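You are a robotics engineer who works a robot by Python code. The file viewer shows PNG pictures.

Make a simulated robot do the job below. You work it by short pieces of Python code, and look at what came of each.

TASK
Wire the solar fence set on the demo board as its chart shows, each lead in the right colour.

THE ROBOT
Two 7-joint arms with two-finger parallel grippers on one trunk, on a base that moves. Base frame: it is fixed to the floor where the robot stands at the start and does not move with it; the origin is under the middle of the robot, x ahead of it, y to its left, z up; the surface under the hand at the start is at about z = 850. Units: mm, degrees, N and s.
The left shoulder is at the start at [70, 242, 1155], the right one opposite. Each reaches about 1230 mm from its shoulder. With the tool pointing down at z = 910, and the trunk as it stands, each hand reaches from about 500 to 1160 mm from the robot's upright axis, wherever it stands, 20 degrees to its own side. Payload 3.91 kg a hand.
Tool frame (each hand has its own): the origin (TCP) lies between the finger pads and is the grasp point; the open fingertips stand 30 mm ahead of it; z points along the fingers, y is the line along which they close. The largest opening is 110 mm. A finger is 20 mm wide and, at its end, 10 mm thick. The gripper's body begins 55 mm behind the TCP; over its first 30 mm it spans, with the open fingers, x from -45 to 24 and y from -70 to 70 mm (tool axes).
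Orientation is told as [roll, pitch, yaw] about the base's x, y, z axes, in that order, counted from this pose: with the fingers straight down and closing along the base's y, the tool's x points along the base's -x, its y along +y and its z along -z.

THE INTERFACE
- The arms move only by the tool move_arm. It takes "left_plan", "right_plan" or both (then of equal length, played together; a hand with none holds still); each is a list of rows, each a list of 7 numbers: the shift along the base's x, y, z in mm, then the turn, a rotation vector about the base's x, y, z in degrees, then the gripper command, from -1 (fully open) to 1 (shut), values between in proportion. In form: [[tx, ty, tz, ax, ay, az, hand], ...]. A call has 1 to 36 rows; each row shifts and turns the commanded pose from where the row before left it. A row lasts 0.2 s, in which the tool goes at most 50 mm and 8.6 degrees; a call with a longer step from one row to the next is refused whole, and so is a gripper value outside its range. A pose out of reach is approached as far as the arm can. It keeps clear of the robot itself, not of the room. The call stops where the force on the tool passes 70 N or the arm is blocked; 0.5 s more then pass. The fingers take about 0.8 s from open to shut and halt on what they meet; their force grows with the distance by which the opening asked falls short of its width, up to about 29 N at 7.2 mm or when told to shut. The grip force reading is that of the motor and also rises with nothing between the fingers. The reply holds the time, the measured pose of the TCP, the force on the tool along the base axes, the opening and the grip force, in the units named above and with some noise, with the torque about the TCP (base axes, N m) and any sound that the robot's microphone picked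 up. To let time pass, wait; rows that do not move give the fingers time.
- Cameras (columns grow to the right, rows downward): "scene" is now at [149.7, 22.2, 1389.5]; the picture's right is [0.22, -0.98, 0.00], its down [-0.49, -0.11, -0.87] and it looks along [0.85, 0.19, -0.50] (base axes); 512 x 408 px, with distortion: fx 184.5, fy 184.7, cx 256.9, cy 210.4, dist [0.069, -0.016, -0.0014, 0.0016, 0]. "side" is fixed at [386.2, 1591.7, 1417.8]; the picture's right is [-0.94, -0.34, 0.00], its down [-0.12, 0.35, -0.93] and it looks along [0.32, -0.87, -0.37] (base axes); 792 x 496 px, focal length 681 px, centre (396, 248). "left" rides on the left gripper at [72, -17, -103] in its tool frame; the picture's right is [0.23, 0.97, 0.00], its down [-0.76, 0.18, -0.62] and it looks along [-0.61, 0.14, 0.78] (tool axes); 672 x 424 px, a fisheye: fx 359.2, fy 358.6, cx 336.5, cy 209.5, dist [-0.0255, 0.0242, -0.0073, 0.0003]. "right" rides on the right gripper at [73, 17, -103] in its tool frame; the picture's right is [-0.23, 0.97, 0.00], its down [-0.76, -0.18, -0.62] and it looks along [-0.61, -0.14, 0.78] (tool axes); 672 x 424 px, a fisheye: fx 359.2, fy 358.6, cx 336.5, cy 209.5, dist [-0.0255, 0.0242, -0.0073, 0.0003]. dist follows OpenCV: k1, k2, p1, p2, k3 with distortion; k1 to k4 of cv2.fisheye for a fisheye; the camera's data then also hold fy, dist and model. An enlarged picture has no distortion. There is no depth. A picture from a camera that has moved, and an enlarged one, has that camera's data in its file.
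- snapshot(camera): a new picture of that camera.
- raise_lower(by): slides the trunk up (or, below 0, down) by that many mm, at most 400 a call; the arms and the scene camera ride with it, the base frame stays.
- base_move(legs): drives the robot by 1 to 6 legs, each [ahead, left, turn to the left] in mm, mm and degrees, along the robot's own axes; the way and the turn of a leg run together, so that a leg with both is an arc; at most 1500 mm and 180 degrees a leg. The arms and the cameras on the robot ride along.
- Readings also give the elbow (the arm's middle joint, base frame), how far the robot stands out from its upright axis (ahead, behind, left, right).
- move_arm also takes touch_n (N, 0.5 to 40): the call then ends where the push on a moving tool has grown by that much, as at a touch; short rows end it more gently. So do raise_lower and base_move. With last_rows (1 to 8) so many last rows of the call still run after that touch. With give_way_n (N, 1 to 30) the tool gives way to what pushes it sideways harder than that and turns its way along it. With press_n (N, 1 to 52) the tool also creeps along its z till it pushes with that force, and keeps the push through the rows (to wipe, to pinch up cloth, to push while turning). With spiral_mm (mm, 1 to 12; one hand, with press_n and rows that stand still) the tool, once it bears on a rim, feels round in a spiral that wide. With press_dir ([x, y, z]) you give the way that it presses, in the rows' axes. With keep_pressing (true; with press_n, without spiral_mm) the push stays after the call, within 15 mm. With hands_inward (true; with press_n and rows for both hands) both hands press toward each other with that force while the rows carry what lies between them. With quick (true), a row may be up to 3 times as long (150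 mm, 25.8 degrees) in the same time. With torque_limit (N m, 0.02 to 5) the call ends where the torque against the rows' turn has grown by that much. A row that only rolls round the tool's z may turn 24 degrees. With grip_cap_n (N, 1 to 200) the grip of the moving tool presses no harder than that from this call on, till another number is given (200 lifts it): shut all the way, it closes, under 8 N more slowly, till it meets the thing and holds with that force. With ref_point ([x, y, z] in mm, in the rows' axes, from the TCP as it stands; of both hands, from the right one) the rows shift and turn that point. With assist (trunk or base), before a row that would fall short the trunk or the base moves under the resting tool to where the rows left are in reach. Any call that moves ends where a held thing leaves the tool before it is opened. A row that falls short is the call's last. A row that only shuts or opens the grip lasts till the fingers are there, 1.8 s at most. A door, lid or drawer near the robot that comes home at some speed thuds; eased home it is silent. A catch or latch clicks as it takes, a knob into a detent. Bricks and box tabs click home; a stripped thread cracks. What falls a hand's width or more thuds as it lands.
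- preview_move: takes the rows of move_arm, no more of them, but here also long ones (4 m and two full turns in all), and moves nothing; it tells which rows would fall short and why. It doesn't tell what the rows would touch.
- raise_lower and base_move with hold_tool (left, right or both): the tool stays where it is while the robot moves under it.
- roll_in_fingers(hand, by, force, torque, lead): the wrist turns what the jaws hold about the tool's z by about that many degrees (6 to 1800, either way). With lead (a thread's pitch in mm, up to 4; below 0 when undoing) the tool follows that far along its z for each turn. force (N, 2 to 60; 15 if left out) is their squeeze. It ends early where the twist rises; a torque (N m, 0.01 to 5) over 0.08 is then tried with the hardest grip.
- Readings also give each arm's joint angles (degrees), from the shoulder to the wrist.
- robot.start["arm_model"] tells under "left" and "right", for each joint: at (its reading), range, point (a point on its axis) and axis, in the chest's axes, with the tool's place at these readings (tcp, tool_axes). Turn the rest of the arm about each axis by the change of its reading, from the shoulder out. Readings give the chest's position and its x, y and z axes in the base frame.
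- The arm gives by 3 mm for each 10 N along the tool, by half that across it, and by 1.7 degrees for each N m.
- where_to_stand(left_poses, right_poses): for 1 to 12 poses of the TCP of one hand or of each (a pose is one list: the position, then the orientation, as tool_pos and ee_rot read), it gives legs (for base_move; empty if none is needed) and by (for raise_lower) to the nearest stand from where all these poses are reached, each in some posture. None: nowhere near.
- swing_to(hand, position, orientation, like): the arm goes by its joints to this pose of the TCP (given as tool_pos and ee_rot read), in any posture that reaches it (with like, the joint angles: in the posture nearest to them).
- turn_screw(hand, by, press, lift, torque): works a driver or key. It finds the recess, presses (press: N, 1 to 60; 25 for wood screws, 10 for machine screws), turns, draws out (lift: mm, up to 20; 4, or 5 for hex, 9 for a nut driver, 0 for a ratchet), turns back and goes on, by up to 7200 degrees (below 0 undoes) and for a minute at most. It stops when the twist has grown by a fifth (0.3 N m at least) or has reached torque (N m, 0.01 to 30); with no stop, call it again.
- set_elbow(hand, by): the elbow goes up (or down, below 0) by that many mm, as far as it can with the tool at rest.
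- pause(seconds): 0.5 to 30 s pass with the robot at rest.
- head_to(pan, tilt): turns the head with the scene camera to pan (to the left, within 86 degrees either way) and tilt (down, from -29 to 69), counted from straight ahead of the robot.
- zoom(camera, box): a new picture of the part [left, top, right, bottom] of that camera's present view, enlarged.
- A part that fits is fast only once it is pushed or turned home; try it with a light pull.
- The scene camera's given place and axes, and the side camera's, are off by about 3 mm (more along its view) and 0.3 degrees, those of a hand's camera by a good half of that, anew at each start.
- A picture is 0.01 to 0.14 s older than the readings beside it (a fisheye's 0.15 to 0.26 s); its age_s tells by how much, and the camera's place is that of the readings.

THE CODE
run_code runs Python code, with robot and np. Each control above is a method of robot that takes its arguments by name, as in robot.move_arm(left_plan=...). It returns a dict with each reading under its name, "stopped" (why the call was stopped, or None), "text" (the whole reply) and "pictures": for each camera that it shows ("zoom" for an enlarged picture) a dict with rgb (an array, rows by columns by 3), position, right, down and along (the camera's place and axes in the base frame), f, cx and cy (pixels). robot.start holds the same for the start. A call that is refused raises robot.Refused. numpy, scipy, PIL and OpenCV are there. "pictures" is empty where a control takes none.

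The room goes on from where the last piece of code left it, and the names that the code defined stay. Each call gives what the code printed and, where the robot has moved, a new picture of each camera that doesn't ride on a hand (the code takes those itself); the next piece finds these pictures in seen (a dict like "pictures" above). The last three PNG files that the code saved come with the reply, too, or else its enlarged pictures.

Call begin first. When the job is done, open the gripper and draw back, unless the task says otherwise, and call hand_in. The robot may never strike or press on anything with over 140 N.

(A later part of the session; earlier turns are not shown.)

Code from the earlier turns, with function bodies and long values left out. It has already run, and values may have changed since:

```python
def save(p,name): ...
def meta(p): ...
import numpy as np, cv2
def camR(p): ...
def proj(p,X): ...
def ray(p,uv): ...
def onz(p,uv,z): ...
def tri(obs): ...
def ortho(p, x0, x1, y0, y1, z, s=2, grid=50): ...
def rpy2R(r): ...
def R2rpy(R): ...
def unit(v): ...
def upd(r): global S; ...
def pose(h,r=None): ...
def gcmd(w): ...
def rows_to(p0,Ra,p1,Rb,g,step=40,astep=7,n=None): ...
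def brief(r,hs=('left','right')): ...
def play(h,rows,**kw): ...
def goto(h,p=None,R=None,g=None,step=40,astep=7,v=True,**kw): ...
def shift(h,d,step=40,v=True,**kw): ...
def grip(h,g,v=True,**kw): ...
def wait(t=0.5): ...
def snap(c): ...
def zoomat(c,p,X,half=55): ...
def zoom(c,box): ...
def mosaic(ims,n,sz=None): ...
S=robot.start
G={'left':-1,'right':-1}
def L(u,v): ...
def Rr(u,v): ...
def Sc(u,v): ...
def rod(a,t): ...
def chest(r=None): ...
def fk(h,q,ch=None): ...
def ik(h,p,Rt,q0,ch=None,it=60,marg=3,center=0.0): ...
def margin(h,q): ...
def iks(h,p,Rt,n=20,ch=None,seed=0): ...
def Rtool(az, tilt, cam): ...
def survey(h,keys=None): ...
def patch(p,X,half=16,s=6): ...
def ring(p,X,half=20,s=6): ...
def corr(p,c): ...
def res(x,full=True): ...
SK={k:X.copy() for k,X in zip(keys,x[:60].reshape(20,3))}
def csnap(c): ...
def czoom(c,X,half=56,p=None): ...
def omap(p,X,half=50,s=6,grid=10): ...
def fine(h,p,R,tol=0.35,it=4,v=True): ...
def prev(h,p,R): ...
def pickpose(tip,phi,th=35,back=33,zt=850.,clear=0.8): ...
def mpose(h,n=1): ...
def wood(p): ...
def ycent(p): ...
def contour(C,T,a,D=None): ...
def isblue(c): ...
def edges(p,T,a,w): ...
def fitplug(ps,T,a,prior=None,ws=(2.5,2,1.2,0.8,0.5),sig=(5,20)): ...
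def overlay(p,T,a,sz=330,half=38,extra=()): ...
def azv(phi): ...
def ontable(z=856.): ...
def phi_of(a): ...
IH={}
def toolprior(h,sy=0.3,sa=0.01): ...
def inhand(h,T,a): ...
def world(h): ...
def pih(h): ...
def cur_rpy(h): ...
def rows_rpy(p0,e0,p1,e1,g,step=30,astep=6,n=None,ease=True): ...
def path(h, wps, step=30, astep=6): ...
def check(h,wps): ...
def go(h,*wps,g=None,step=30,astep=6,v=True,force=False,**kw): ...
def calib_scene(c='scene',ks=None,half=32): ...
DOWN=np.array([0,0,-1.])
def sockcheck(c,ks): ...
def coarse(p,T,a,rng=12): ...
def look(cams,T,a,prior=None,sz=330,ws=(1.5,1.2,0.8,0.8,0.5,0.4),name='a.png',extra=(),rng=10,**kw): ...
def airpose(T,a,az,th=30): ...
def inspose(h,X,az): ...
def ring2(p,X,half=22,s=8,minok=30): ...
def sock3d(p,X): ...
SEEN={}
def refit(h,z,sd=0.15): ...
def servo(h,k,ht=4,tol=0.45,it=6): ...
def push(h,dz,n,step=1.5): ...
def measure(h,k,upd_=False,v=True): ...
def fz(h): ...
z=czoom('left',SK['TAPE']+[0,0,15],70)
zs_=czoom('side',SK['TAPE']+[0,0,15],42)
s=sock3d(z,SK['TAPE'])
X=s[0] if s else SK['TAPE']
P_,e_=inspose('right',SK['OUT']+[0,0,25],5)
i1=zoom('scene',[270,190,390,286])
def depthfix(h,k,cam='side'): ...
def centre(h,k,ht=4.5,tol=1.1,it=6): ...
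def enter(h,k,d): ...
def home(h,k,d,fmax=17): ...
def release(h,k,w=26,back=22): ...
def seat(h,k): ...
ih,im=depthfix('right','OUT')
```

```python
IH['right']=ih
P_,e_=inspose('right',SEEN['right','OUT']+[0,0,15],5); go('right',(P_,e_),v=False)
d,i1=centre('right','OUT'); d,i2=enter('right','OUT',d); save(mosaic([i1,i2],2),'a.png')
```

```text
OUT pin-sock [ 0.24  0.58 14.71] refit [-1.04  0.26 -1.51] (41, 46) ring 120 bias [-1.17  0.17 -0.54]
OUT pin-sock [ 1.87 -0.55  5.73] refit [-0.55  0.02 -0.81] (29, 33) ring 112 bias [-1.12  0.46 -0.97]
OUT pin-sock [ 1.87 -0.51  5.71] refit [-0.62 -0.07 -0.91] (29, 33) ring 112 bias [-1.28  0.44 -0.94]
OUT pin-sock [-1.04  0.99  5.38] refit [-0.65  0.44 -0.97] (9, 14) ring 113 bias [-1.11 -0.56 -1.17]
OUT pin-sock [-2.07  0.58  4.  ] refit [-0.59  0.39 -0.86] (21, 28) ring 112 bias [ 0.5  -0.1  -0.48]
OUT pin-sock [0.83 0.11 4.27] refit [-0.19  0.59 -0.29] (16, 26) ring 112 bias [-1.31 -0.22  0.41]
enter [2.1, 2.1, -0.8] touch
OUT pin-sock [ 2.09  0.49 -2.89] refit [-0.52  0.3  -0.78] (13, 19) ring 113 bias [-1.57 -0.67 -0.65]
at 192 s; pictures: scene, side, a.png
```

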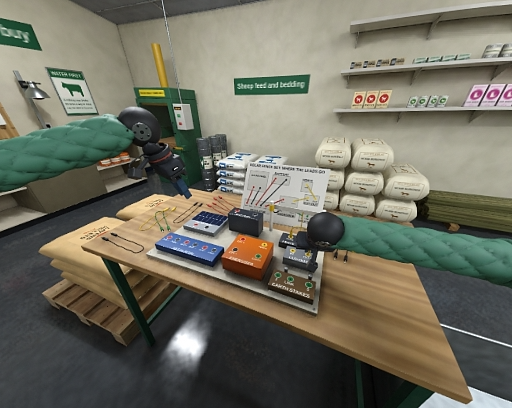

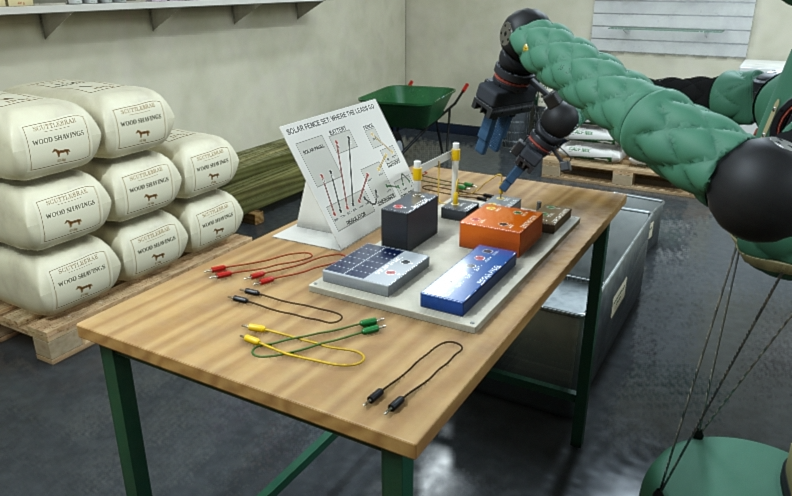

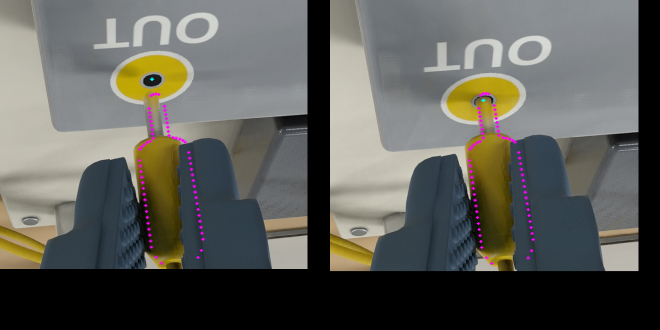

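```python
left,F=home('right','OUT',d)
T,a=world('right'); z=czoom('right',T+[0,0,12],78); zs_=czoom('side',SK['OUT']+[0,0,15],42)
save(mosaic([overlay(z,T,a,400,40),overlay(zs_,SK['OUT']-[0,0,16],DOWN,400,40)],2),'a.png')
```

```text
(12.7|3 5 2) (8.8|1 2 3) (6.9|2 2 2) (5.6|1 -0 3) (6.2|1 0 8) (4.0|1 1 9) (2.3|0 1 8) (0.6|2 1 8) (0.2|0 -0 12) (0.1|1 0 18)
at 199 s; pictures: scene, side, a.png
```

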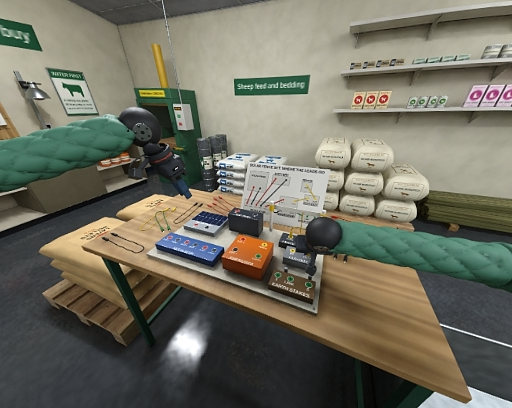

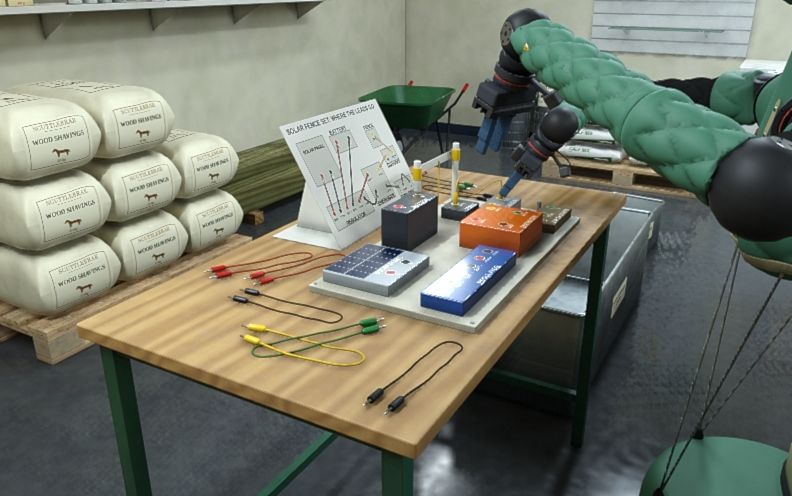

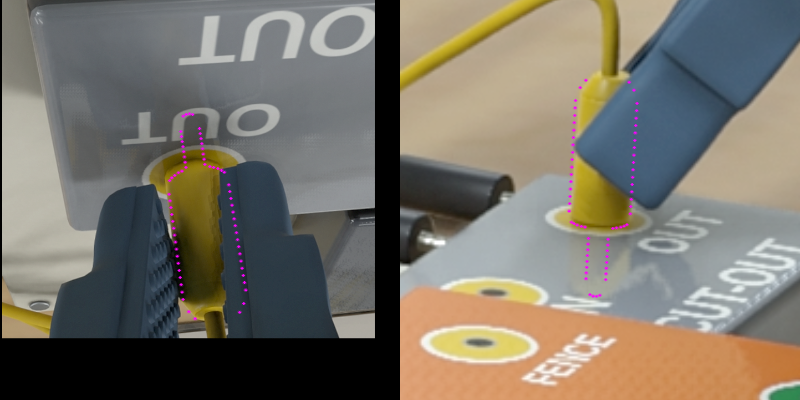

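```python
i1=release('right','OUT')
shift('right',[-40,0,70],step=15,v=False)
go('right',([600,-230,1150],[0,-25,10]),v=False)
go('left',([860,650,1120],[0,10,-90]),g=-1); wait()
pA=csnap('left')
save(i1,'a.png'); save(pA,'b.png'); save(zoom('scene',[260,190,380,286]),'c.png')
```

```text
OUT gap -0.10 (40, 46) ring 90
left pos [ 858.1  650.5 1118.8] rot [  0.    9.9 -89.8] F [0.  0.6 0.5] w 109.6 gf 0.1 q [102, 60, -91, 74, 83, -103, -78]
  > left joints allow a turn about the tool's z of: [90.0, -250.0]
at 211 s; pictures: scene, side, a.png, b.png, c.png
```

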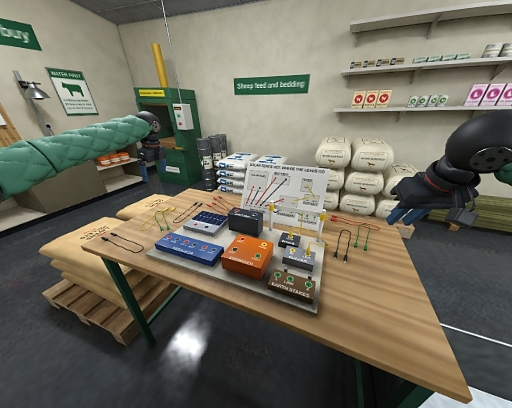

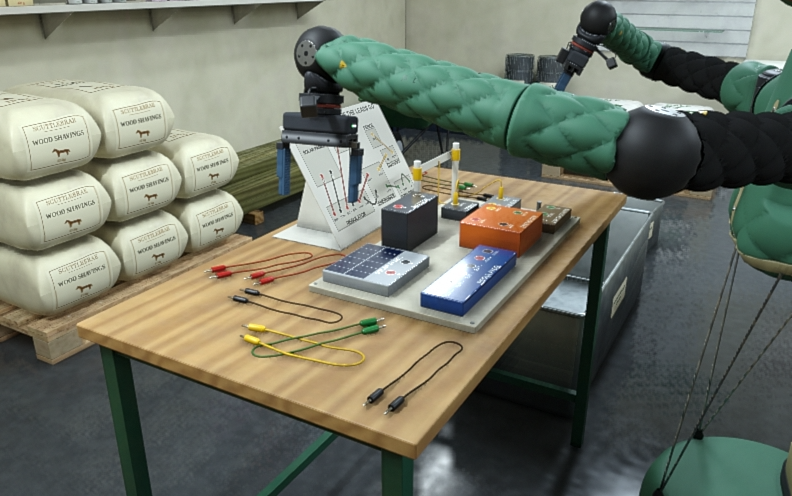

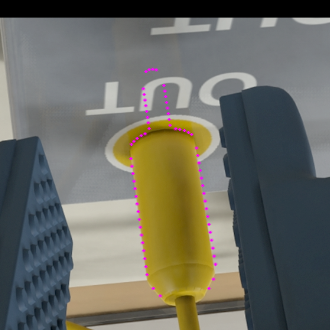

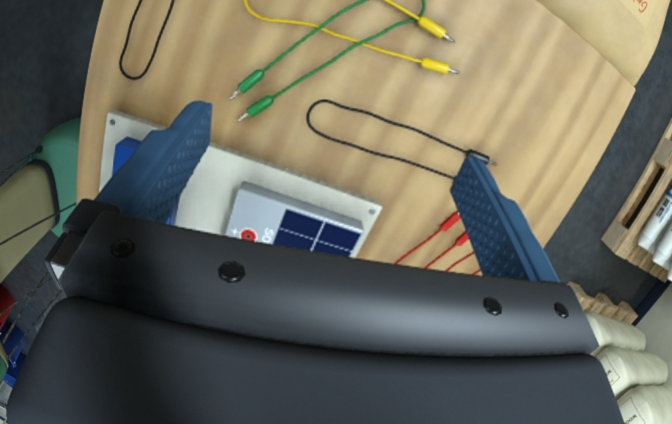

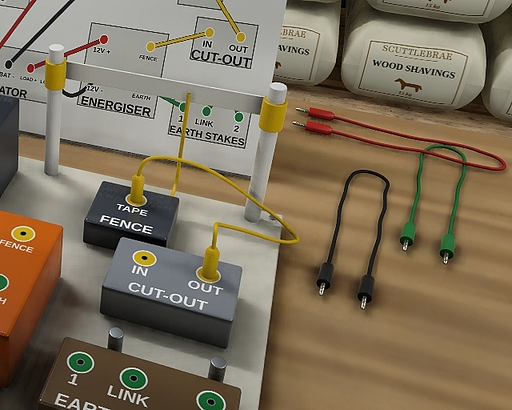

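```python
open('/workdir/t.py','w').write('''
def tablefit(h,T,phi,rng=8,half=75):
    T=np.array([T[0],T[1],856.2]); a=azv(phi); z=czoom(h,T-a*20,half); best=None
    for dphi in (0,-8,8):
        a=azv(phi+dphi); T0=T+(a-azv(phi))*25; Tc=onz(z,proj(z,coarse(z,T0,a,rng)),856.2)
        T1,a1,q=fitplug([z],Tc,a,ontable(856.2),ws=(1.5,1.2,.8,.8,.5,.4))
        if best is None or q[0]>best[2][0]: best=(T1,a1,q)
    T1,a1,q=best; print('table plug',T1,round(phi_of(a1),1),q)
    return T1,phi_of(a1),overlay(z,T1,a1,330,40)
def pick(h,T,phi,th=35):
    P,R=pickpose(T,phi,th); e=R2rpy(R)
    go(h,(P+[0,0,9],e),step=10,v=False); wait()
    T,phi,i1=tablefit(h,T,phi,4); P,R=pickpose(T,phi,th); p0=pose(h)[0]
    if np.hypot(*(P-p0)[:2])>1.5: shift(h,[*(P-p0)[:2],0],v=False)
    r=shift(h,[0,0,-14],step=1.5,touch_n=3,v=False); wait(); print('down at',pose(h)[0],'planned',P,S[h+'_wrist_force'])
    T,phi,i1=tablefit(h,T,phi,3); IH[h]=inhand(h,T,azv(phi)); pih(h)
    return i1
def closelift(h):
    grip(h,gcmd(12),v=False); grip(h,1,v=False); r=shift(h,[0,0,30],step=10,v=False); wait(); print('width',S[h+'_grip_width'],S[h+'_grasp_force'])
    T,a=world(h); z=czoom(h,T-a*20,75); T1,a1,q=refit(h,z); IH[h]=inhand(h,T1,a1); pih(h); print(q)
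    return overlay(z,T1,a1,330,40)
''')
exec(open('/workdir/t.py').read())
T_=onz(pA,(454,41),856); Rr_=onz(pA,(420,19),856); print(T_,phi_of(T_-Rr_))
T_,ph,im=tablefit('left',T_,phi_of(T_-Rr_),half=56)
P,R=pickpose(T_,ph); print(P,R2rpy(R))
print(check('left',[(P+[0,0,120],R2rpy(R)),(P,None)]))
save(mosaic([im,ortho(czoom('left',[900,720,856],130),740,1020,600,820,852,s=2.5)],2),'a.png')
```

```text
[981.03 729.95 856.  ] -14.887460523018714
table plug [982.05 728.74 856.2 ] -15.1 (63, 63)
[932.   742.24 876.2 ] [  0.   55.  164.9]
left hand would fall short: row 8, 9, 10, 11 (row 8: joint 7 at its end (1 is at the shoulder); short by 15.0 mm and 10.0 degrees; another posture of the arm reaches the last pose; with assist the robot looks for a place from which the rows are in reach)
at 211 s; pictures: scene, side, a.png
```

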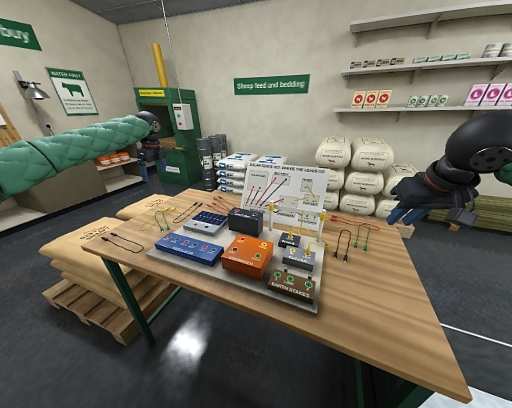

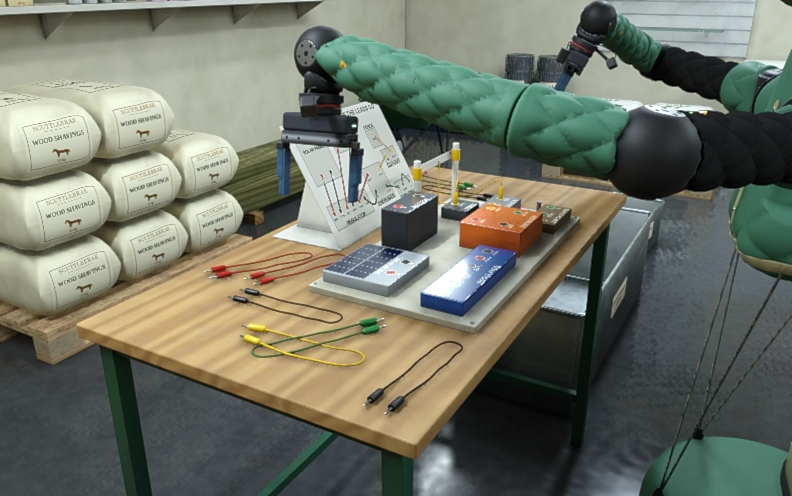

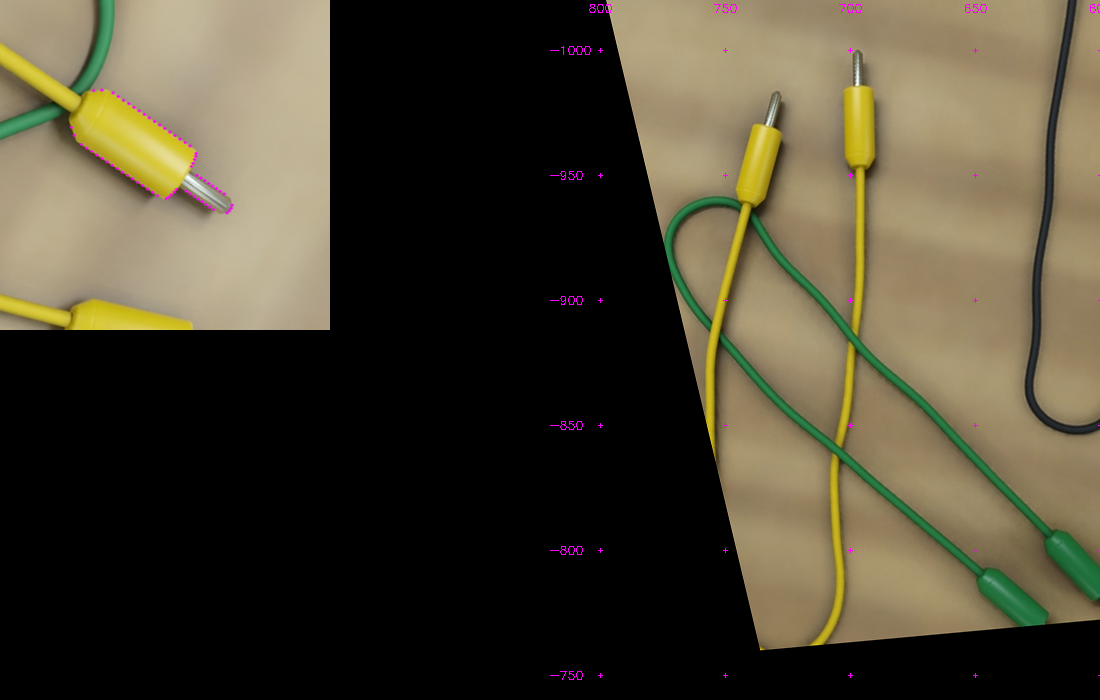

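```python
upd(robot.head_to(pan=45,tilt=65)); p1=csnap('scene')
upd(robot.head_to(pan=-30,tilt=65)); p2=csnap('scene')
upd(robot.head_to(pan=12.5,tilt=35))
save(mosaic([p1,p2],2),'a.png')
save(mosaic([ortho(p1,-200,1000,-200,1400,0,s=0.4,grid=200),ortho(p2,-200,1000,-1000,600,0,s=0.4,grid=200)],2),'b.png')
for dy in (0,150,250,350):
    c,Rc=chest(); ch=(c+[0,dy,0],Rc); q=np.array(S['left_joint angles'])
    p0=pose('left')[0]+[0,dy,0]; e0=cur_rpy('left')
    for t in np.linspace(0,1,12): q,e,a_=ik('left',p0+(P-p0)*t,rpy2R(e0+(np.array([0,55,-195.1])-e0)*t),q,ch,marg=1)
    print(dy,q.round(),round(e,1),round(a_,1))
```

```text
0 [ 116.   68. -146.   76.   92.   -5. -171.] 63.4 15.0
150 [ 102.   64. -126.   84.   90.  -11. -171.] 2.4 1.0
250 [  86.   64. -103.   90.   61.  -21. -148.] 0.2 0.0
350 [  85.   59. -101.   95.   45.  -27. -130.] 0.0 0.0
at 216 s; pictures: scene, side, a.png, b.png
```

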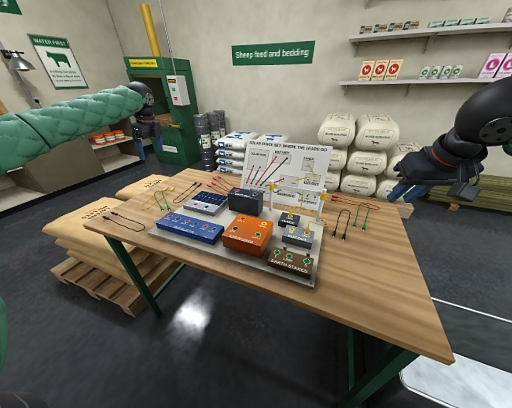

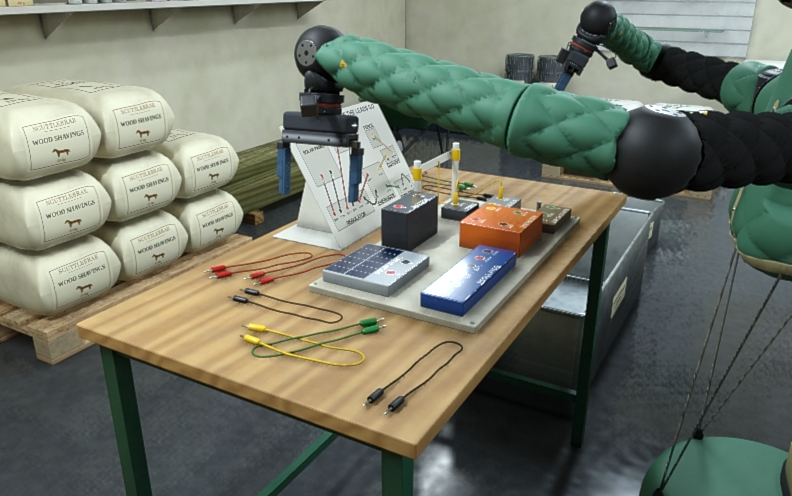

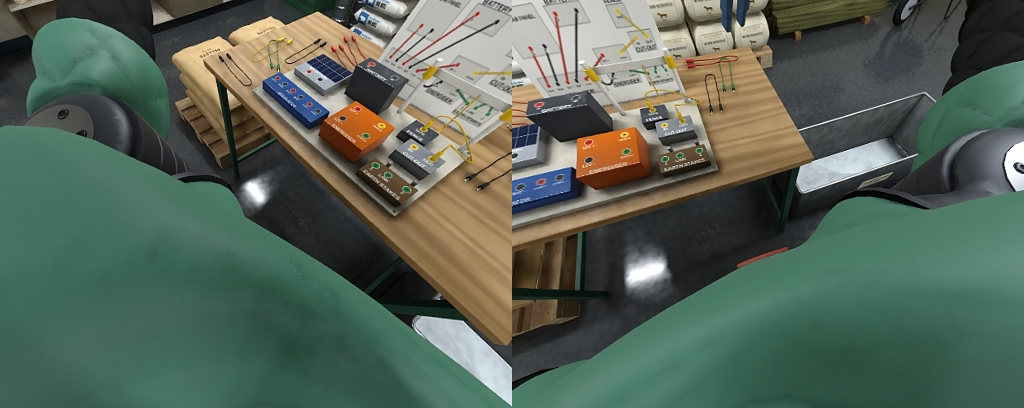

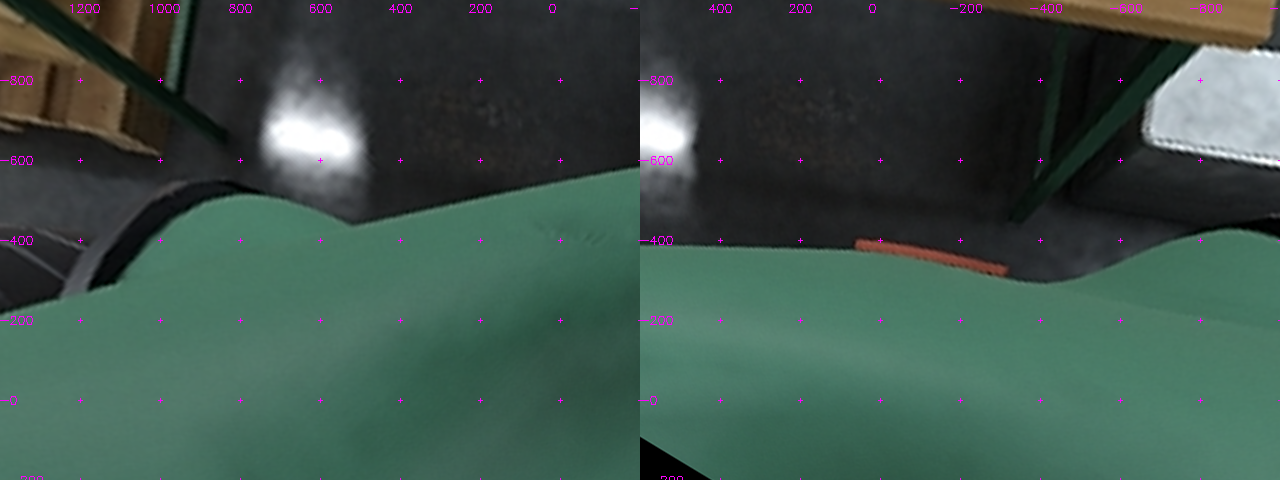

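```python
r=upd(robot.base_move(legs=[[20,270,0]])); brief(r); print(r['robot x, y, heading'])
upd(robot.head_to(pan=0,tilt=35)); wait()
print(sockcheck('scene',['SUN+','LOAD-','B+','FENCE','E2']))
print(check('left',[(P+[0,0,120],R2rpy(R)),(P,None)]))
save(snap('left'),'a.png')
```

```text
left pos [ 878.6  917.6 1121. ] rot [  0.   10.2 -90.5] F [0.1 1.1 0.5] w 109.6 gf 0.0 q [102, 60, -91, 74, 83, -103, -78]
right pos [ 620.5   36.3 1149.2] rot [  0.3 -25.    9.6] F [ 0.7 -0.1  0. ] w 25.7 gf 0.0 q [93, 62, -69, 134, -95, 94, -118]
[19.7, 273.1, 0.1]
{'SUN+': array([-0.18, -0.35]), 'LOAD-': array([-0.29, -0.35]), 'B+': array([ 0.19, -0.35]), 'FENCE': array([-0.44, -0.38]), 'E2': array([-0.36, -0.55])}
every row is in reach
at 220 s; pictures: scene, side, a.png
```

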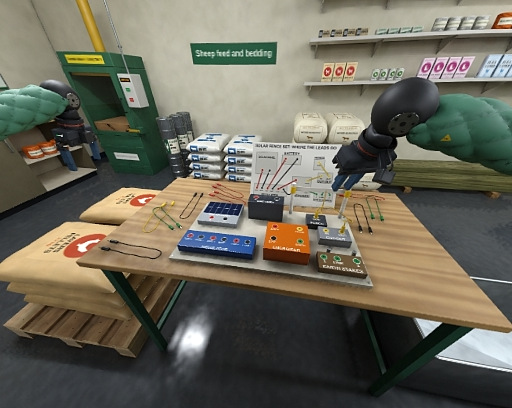

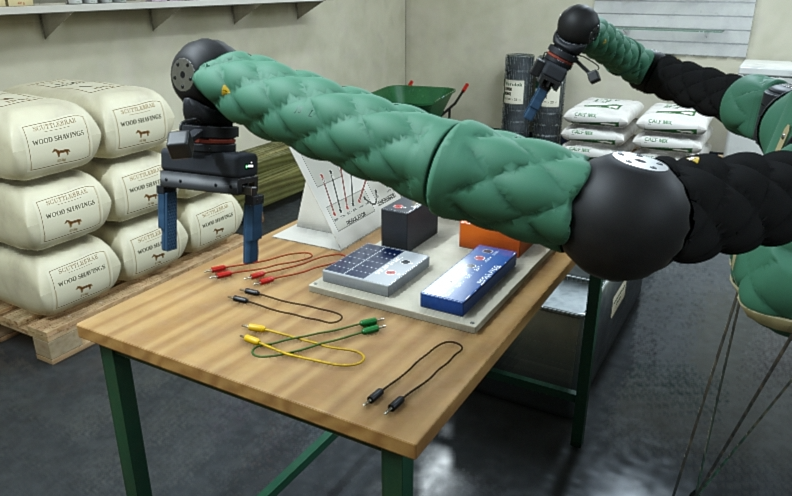

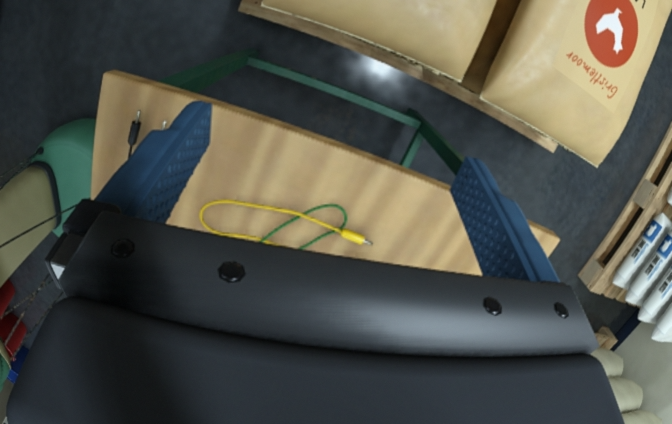

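```python
go('left',(P+[0,0,120],R2rpy(R)),g=gcmd(28)); print(S['left_elbow'])
go('left',(P+[0,0,40],None),step=20); print(S['left_elbow'])
im=pick('left',T_,ph); brief(S,['left']); save(im,'a.png')
```

```text
left pos [932.3 744.2 998.3] rot [  0.1  55.4 165. ] F [0.3 0.4 0.3] w 28.3 gf 0.1 q [91, 68, -96, 98, 66, -32, -151]
  > left joints allow a turn about the tool's z of: [20.0, -360.0]
[324.6, 999.1, 1154.8]
left pos [932.8 741.2 915.9] rot [  0.1  55.4 165. ] F [-0.2 -0.4 -0.9] w 28.3 gf 0.0 q [84, 67, -96, 97, 57, -27, -145]
  > left joints allow a turn about the tool's z of: [70.0, -360.0]
[332.2, 995.1, 1130.3]
table plug [980.36 728.41 856.2 ] -14.8 (66, 66)
left pos [930.7 741.5 875.9] rot [  0.3  54.9 165.2] F [-0.3 -0.2  0.1] w 28.3 gf 0.1 q [81, 67, -96, 96, 54, -25, -143]
STOPPED stopped in row 9 (left hand): the force on the tool changed by as much as was asked; the commanded pose now lies on the row's line, as far along as the tool got
  > left joints allow a turn about the tool's z of: [90.0, -360.0]
  > stopped in row 9 (left hand): the force on the tool changed by as much as was asked; the commanded pose now lies on the row's line, as far along as the tool got
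down at [929.2 742.8 876.2] planned [930.24 741.64 876.2 ] [0.8, 0.5, -0.1]
table plug [981.09 727.64 856.2 ] -14.7 (64, 65)
left in hand tip [14.71  1.11 55.72] theta 35.1 side -0.4
left pos [929.2 742.8 876.2] rot [  0.3  54.9 165.2] F [ 0.8  0.5 -0.1] w 28.1 gf 0.0 q [81, 67, -96, 96, 54, -25, -143]
at 233 s; pictures: scene, side, a.png
```

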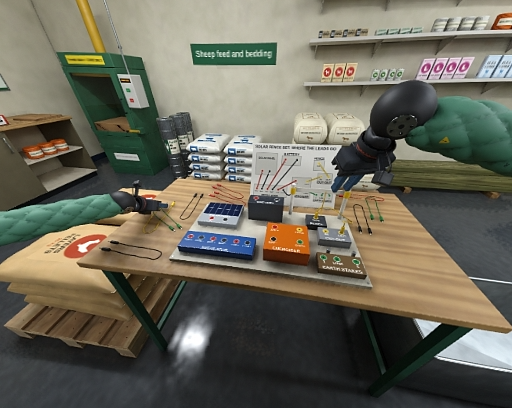

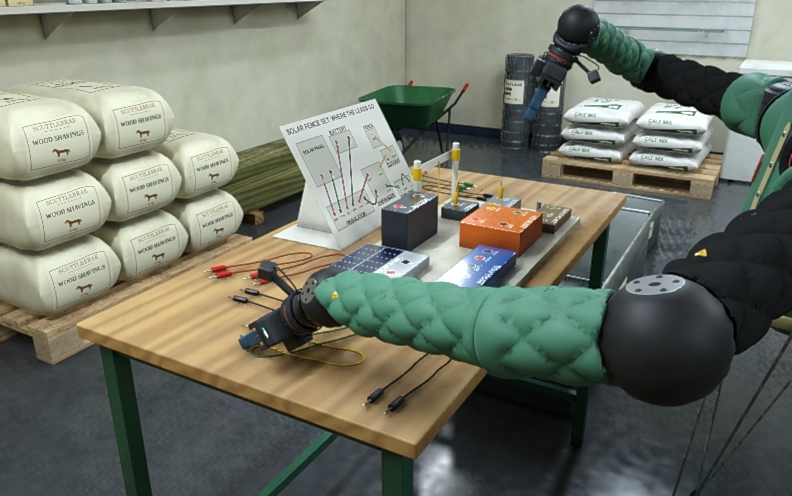

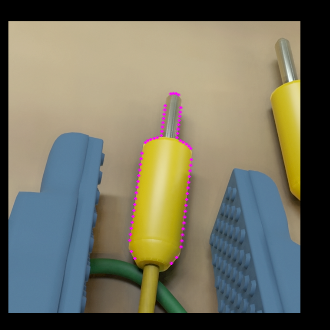

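```python
def adjust(h,th=35):
    T,a=world(h); P,R=pickpose(T,phi_of(a),th); d=(P-pose(h)[0])@a
    if abs(d)>1.3:
        shift(h,[0,0,2],v=False); shift(h,a*d,v=False); play(h,[[0,0,-1,0,0,0,G[h]]]*5,touch_n=3); wait()
        T,phi,i1=tablefit(h,T,phi_of(a),3); IH[h]=inhand(h,T,azv(phi)); pih(h); print(pose(h)[0])
adjust('left')
i1=closelift('left')
go('left',([850,740,1080],[0,40,-170]),v=False); wait()
i2=zoom('side',[190,180,490,400])
go('left',([800,730,1200],[0,20,-140]),v=False); wait()
save(mosaic([i1,i2,zoom('side',[190,180,490,400])],3,(500,370)),'a.png')
```

```text
table plug [981.21 727.76 856.2 ] -14.9 (64, 66)
left in hand tip [13.57 -0.56 52.71] theta 35.1 side -0.1
[931.9 740.5 875.4]
width 10.5 29.1
left in hand tip [13.48 -0.   52.6 ] theta 35.3 side 0.0
(12, 16)
at 246 s; pictures: scene, side, a.png
```

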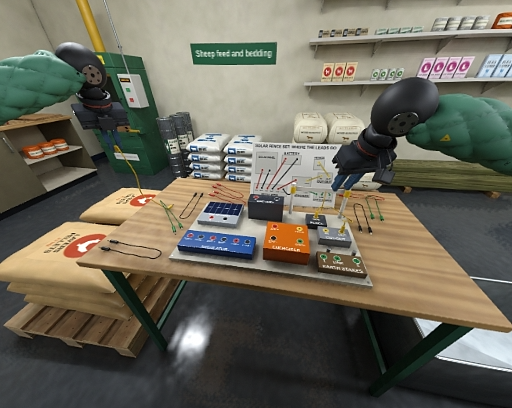

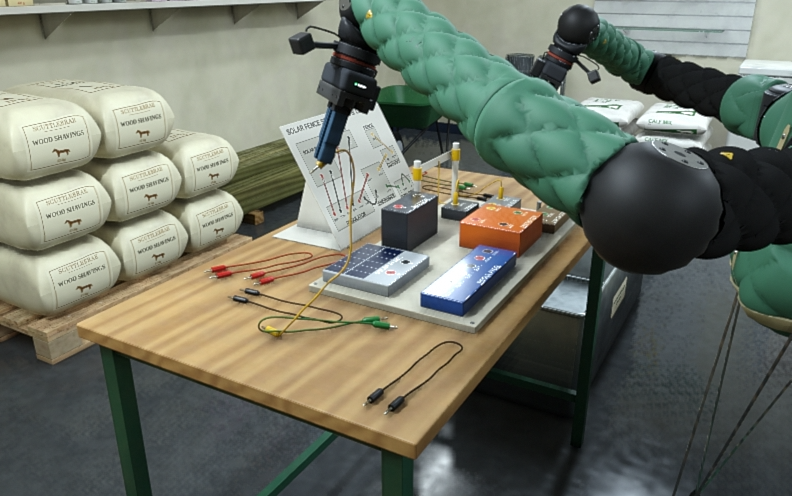

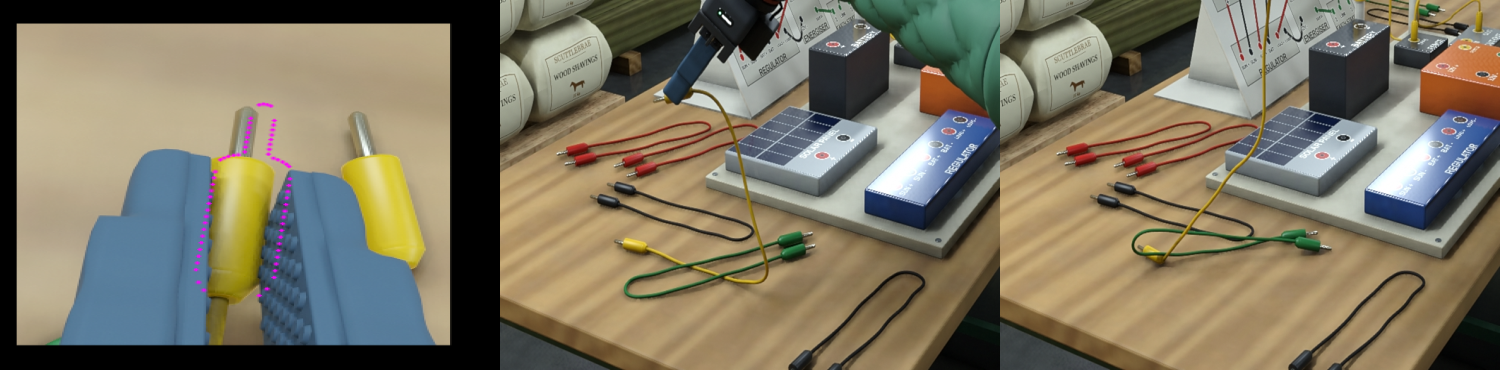

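```python
go('left',([740,730,1240],[0,5,-120]),step=15,v=False); wait()
i2=zoom('side',[190,180,490,400])
go('left',([720,720,1340],[0,-15,-90]),step=15,v=False); wait()
save(mosaic([i2,zoom('side',[190,180,490,400])],2,(660,480)),'a.png')
```

```text
at 252 s; pictures: scene, side, a.png
```

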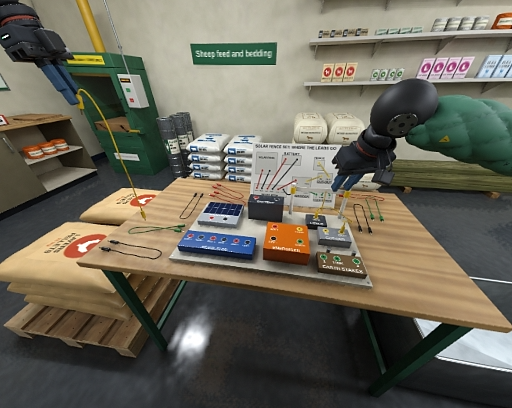

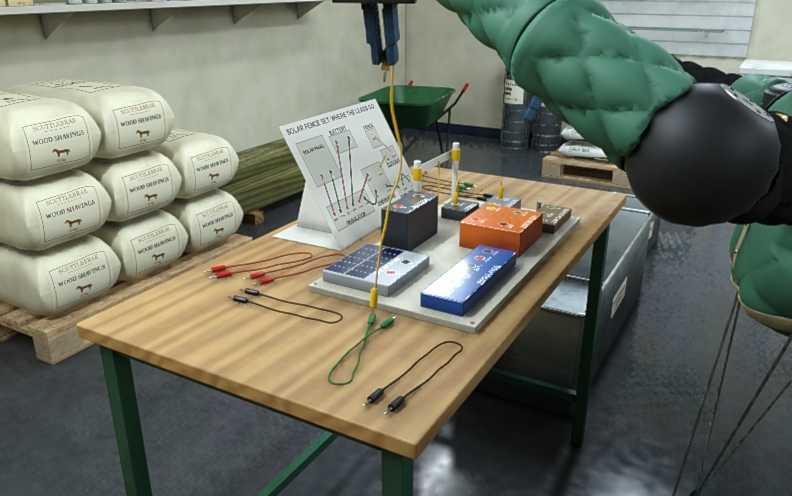

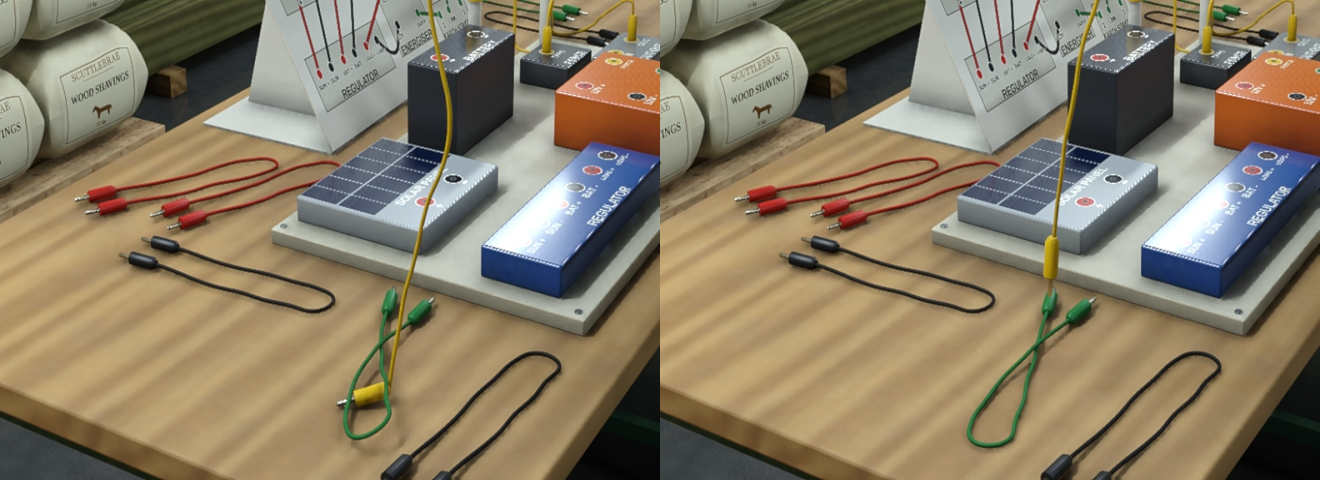

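```python
go('right',([560,-60,1130],[0,-30,25]),g=gcmd(44),v=False)
go('left',([700,700,1450],[0,-35,-50]),([680,330,1450],[0,-35,-35])); wait(4)
def hangguess(h):
    T,a=world(h); zt=pose(h)[1][:,2]; return T+unit([zt[0],zt[1],0])*20+[0,0,-348]
TB=hangguess('left'); print(TB)
za=czoom('scene',TB,45); zb_=czoom('side',TB,60)
save(mosaic([overlay(za,TB,DOWN,400,80),overlay(zb_,TB,DOWN,400,80)],2),'a.png')
```

```text
left pos [ 680.1  328.4 1447.7] rot [ -0.1 -35.1 -35.1] F [-0.6  0.2 -0.2] w 10.6 gf 28.8 q [130, 41, -86, 107, 108, -79, 37]
  > left joints allow a turn about the tool's z of: [210.0, -140.0]
[ 711.9   305.52 1049.02]
at 267 s; pictures: scene, side, a.png
```

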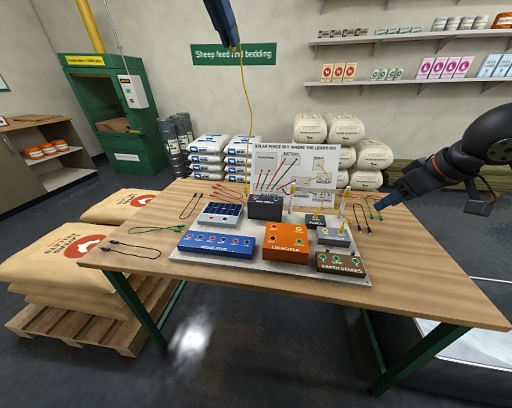

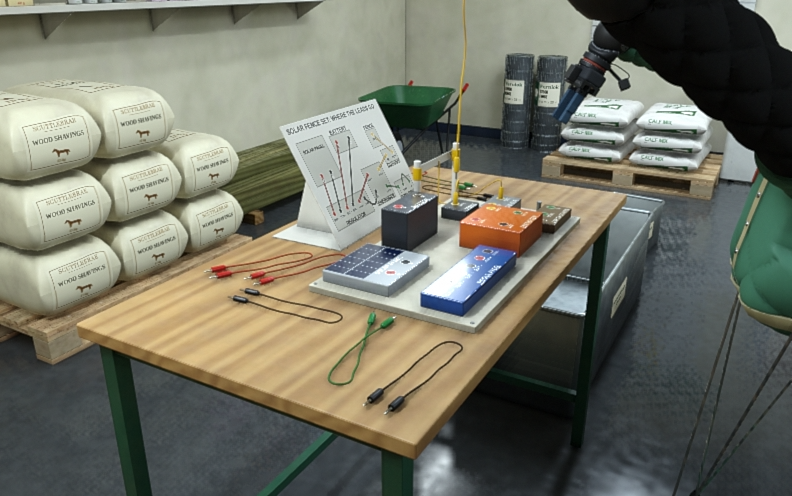

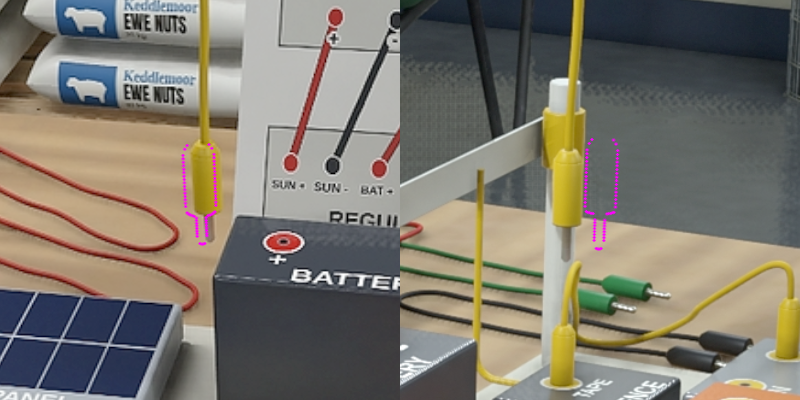

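```python
open('/workdir/u.py','w').write('''
def gradmaps(p,s):
    if '_g' not in p:
        f=cv2.GaussianBlur(p['rgb'].astype(np.float32),(0,0),max(1,0.22*s)); lg=np.log(f+12)
        p['_g']=(cv2.Sobel(lg,cv2.CV_32F,1,0)/8*s,cv2.Sobel(lg,cv2.CV_32F,0,1)/8*s,isblue(f).astype(np.float32))
    return p['_g']
def score_grid(p,T,a,rng,stepmm=0.25):
    P,N,K=contour(p['position'],T,a); uv=proj(p,P); dn=proj(p,P+N)-uv; sc=np.linalg.norm(dn,axis=1); dn/=sc[:,None]; s=np.median(sc)
    gx,gy,bl=gradmaps(p,s); t=np.arange(-rng,rng+.01,stepmm)*s; DU,DV=np.meshgrid(t,t); Sc_=np.zeros(DU.shape)
    for q,n,k in zip(uv,dn,K):
        mx=(q[0]+DU).astype(np.float32); my=(q[1]+DV).astype(np.float32)
        X=cv2.remap(gx,mx,my,cv2.INTER_LINEAR); Y=cv2.remap(gy,mx,my,cv2.INTER_LINEAR)
        d=X*n[0]+Y*n[1]; dt=-X*n[1]+Y*n[0]
        nm=lambda d: np.linalg.norm(d,axis=2)+1.5*np.linalg.norm(d-d.mean(2,keepdims=True),axis=2)
        g=np.maximum(nm(d)-1.5*nm(dt),0)
        b=cv2.remap(bl,mx-np.float32(n[0]*0.6*s),my-np.float32(n[1]*0.6*s),cv2.INTER_LINEAR)
        Sc_+=np.minimum(g,0.6)*{0:0.8,1:1,2:2,3:1.5,4:0.7}[k]*(1-b)
    i=np.unravel_index(Sc_.argmax(),Sc_.shape); R=camR(p); zc=(T-a*20-p['position'])@R[2]
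    dd=(R[0]*DU[i]+R[1]*DV[i])/p['f']*zc; v=unit(T-a*20-p['position'])
    return Sc_.max(),T+dd-v*(dd@v)
def refit(h,z,sd=0.15,wide=False):
    T,a=world(h); R=pose(h)[1]; best=None
    for ds in ((0,-2.5,2.5,-5,5,-7.5,7.5) if wide else (0,)):
        a2=unit(a+R[:,1]*np.radians(ds)); sc,T2=score_grid(z,T+(a2-a)*30,a2,3 if wide else 1.5)
        if best is None or sc>best[0]: best=(sc,T2,a2)
    _,T0,a0=best; v=unit(T0-z['position']); e=unit(np.cross(R[:,1],a0))
    pr=lambda T1,a1: np.r_[(T1-T0)@v/sd,np.degrees((a1-a0)@e)/1.0,np.degrees((a1-a0)@R[:,1])/3]
    return fitplug([z],T0,a0,pr,ws=(.7,.7,.5,.4,.4))
def remeasure(h):
    wait(); T,a=world(h); z=czoom(h,T-a*18,75); T1,a1,q=refit(h,z,wide=True); IH[h]=inhand(h,T1,a1); pih(h); print(q)
    return overlay(z,T1,a1,330,34)
def closelift(h):
    grip(h,gcmd(12),v=False); grip(h,1,v=False); r=shift(h,[0,0,30],step=10,v=False); print('width',S[h+'_grip_width'],S[h+'_grasp_force'])
    return remeasure(h)
''')
exec(open('/workdir/u.py').read())
i1=remeasure('left')
TB,aB,zs=look(['scene','side'],TB,DOWN,name=None,rng=22)
Pg,Rg=airpose(TB,DOWN,15)
go('right',(Pg-azv(15)*70+[0,0,20],R2rpy(Rg)),(Pg-azv(15)*45,None),v=False); wait(1)
TB,aB,zs=look(['right','side'],TB,DOWN,name=None)
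save(mosaic([i1]+[overlay(z,TB,aB) for z in zs],3),'a.png')
```

```text
left in hand tip [10.94  0.41 51.34] theta 35.3 side 0.7
(36, 42)
tri miss [0.41 0.41]
fit [ 725.79  302.93 1041.46] [-0.01 -0.01 -1.  ] (117, 130)
tri miss [1.22 1.22]
fit [ 725.98  302.58 1038.86] [-0.   -0.02 -1.  ] (97, 113)
at 272 s; pictures: scene, side, a.png
```

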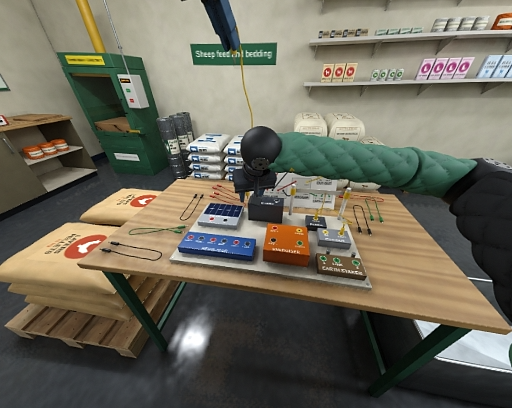

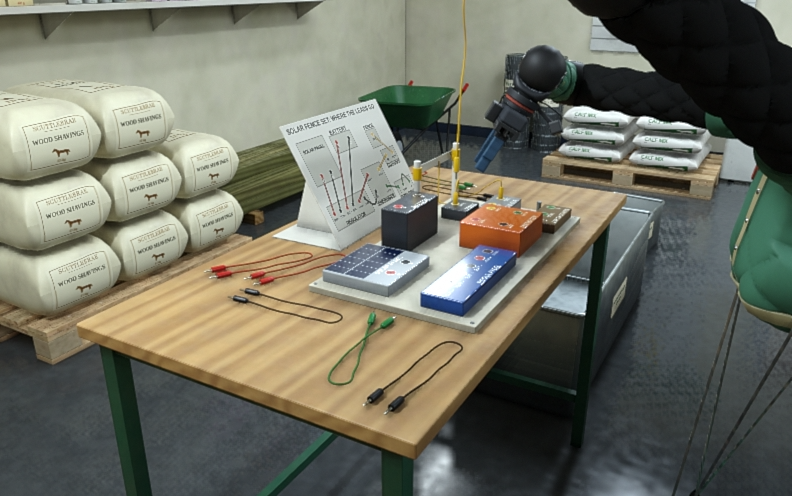

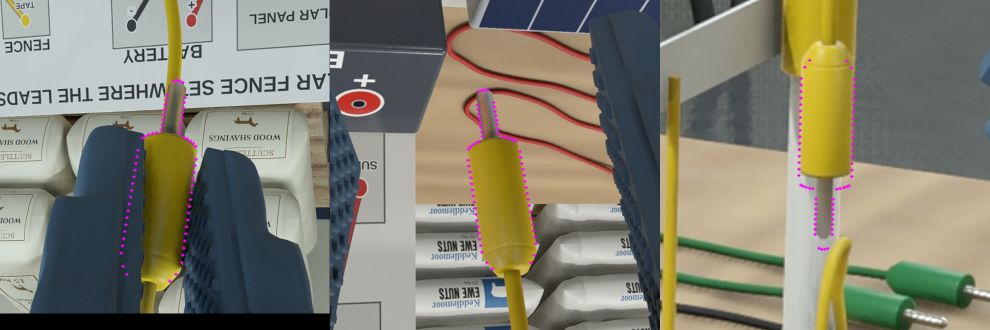

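```python
open('/workdir/w.py','w').write('''
WANT=np.array([14.5,0,52.6])
def airgrab(h,TB,az):
    Pg,Rg=airpose(TB,DOWN,az); go(h,(Pg,R2rpy(Rg)),step=15,v=False); wait(0.5)
    z=czoom(h,TB+[0,0,20],75); T0=coarse(z,TB,DOWN,7); v=unit(T0-z['position'])
    T,a,q=fitplug([z],T0,DOWN,lambda T,a: np.r_[(T-T0)@v/0.5,a[:2]/0.03],ws=(1.2,.8,.5,.4)); print('open',inhand(h,T,a)[0],q)
    d=pose(h)[1]@(inhand(h,T,a)[0]-WANT)
    if np.linalg.norm(d)>2.2: shift(h,d,v=False); wait(0.5)
    t,a=inhand(h,T,a); t[1]=0; a[1]=0; IH[h]=(t,unit(a))
    grip(h,gcmd(20),v=False); grip(h,gcmd(12),v=False); grip(h,1,v=False); print('width',S[h+'_grip_width'],S[h+'_grasp_force'])
    return remeasure(h)
''')
exec(open('/workdir/w.py').read())
i1=airgrab('right',TB,15)
go('left',([700,420,1260],[0,-35,-50]),v=False)
go('right',([680,170,1100],[0,-30,15]),v=False)
go('left',([730,290,1140],[0,-35,-50]),v=False)
P_,e_=inspose('right',SK['IN']+[0,0,22],5)
go('right',(P_+[0,0,70],e_),(P_,e_),step=20); wait()
save(mosaic([i1,zoom('side',[400,100,580,230]),snap('right')],3,(500,360)),'a.png')
```

```text
open [14.39  1.33 53.67] (62, 64)
width 10.9 26.6
right in hand tip [15.38  0.13 53.87] theta 31.0 side 4.5
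(30, 38)
right pos [693.3  10.  977.4] rot [ -5.  -30.8   7.7] F [ 0.3 -0.2  0.7] w 10.9 gf 26.6 q [81, 62, -81, 132, -122, 83, -117]
  > right joints allow a turn about the tool's z of: [320.0, -60.0]
at 290 s; pictures: scene, side, a.png
```

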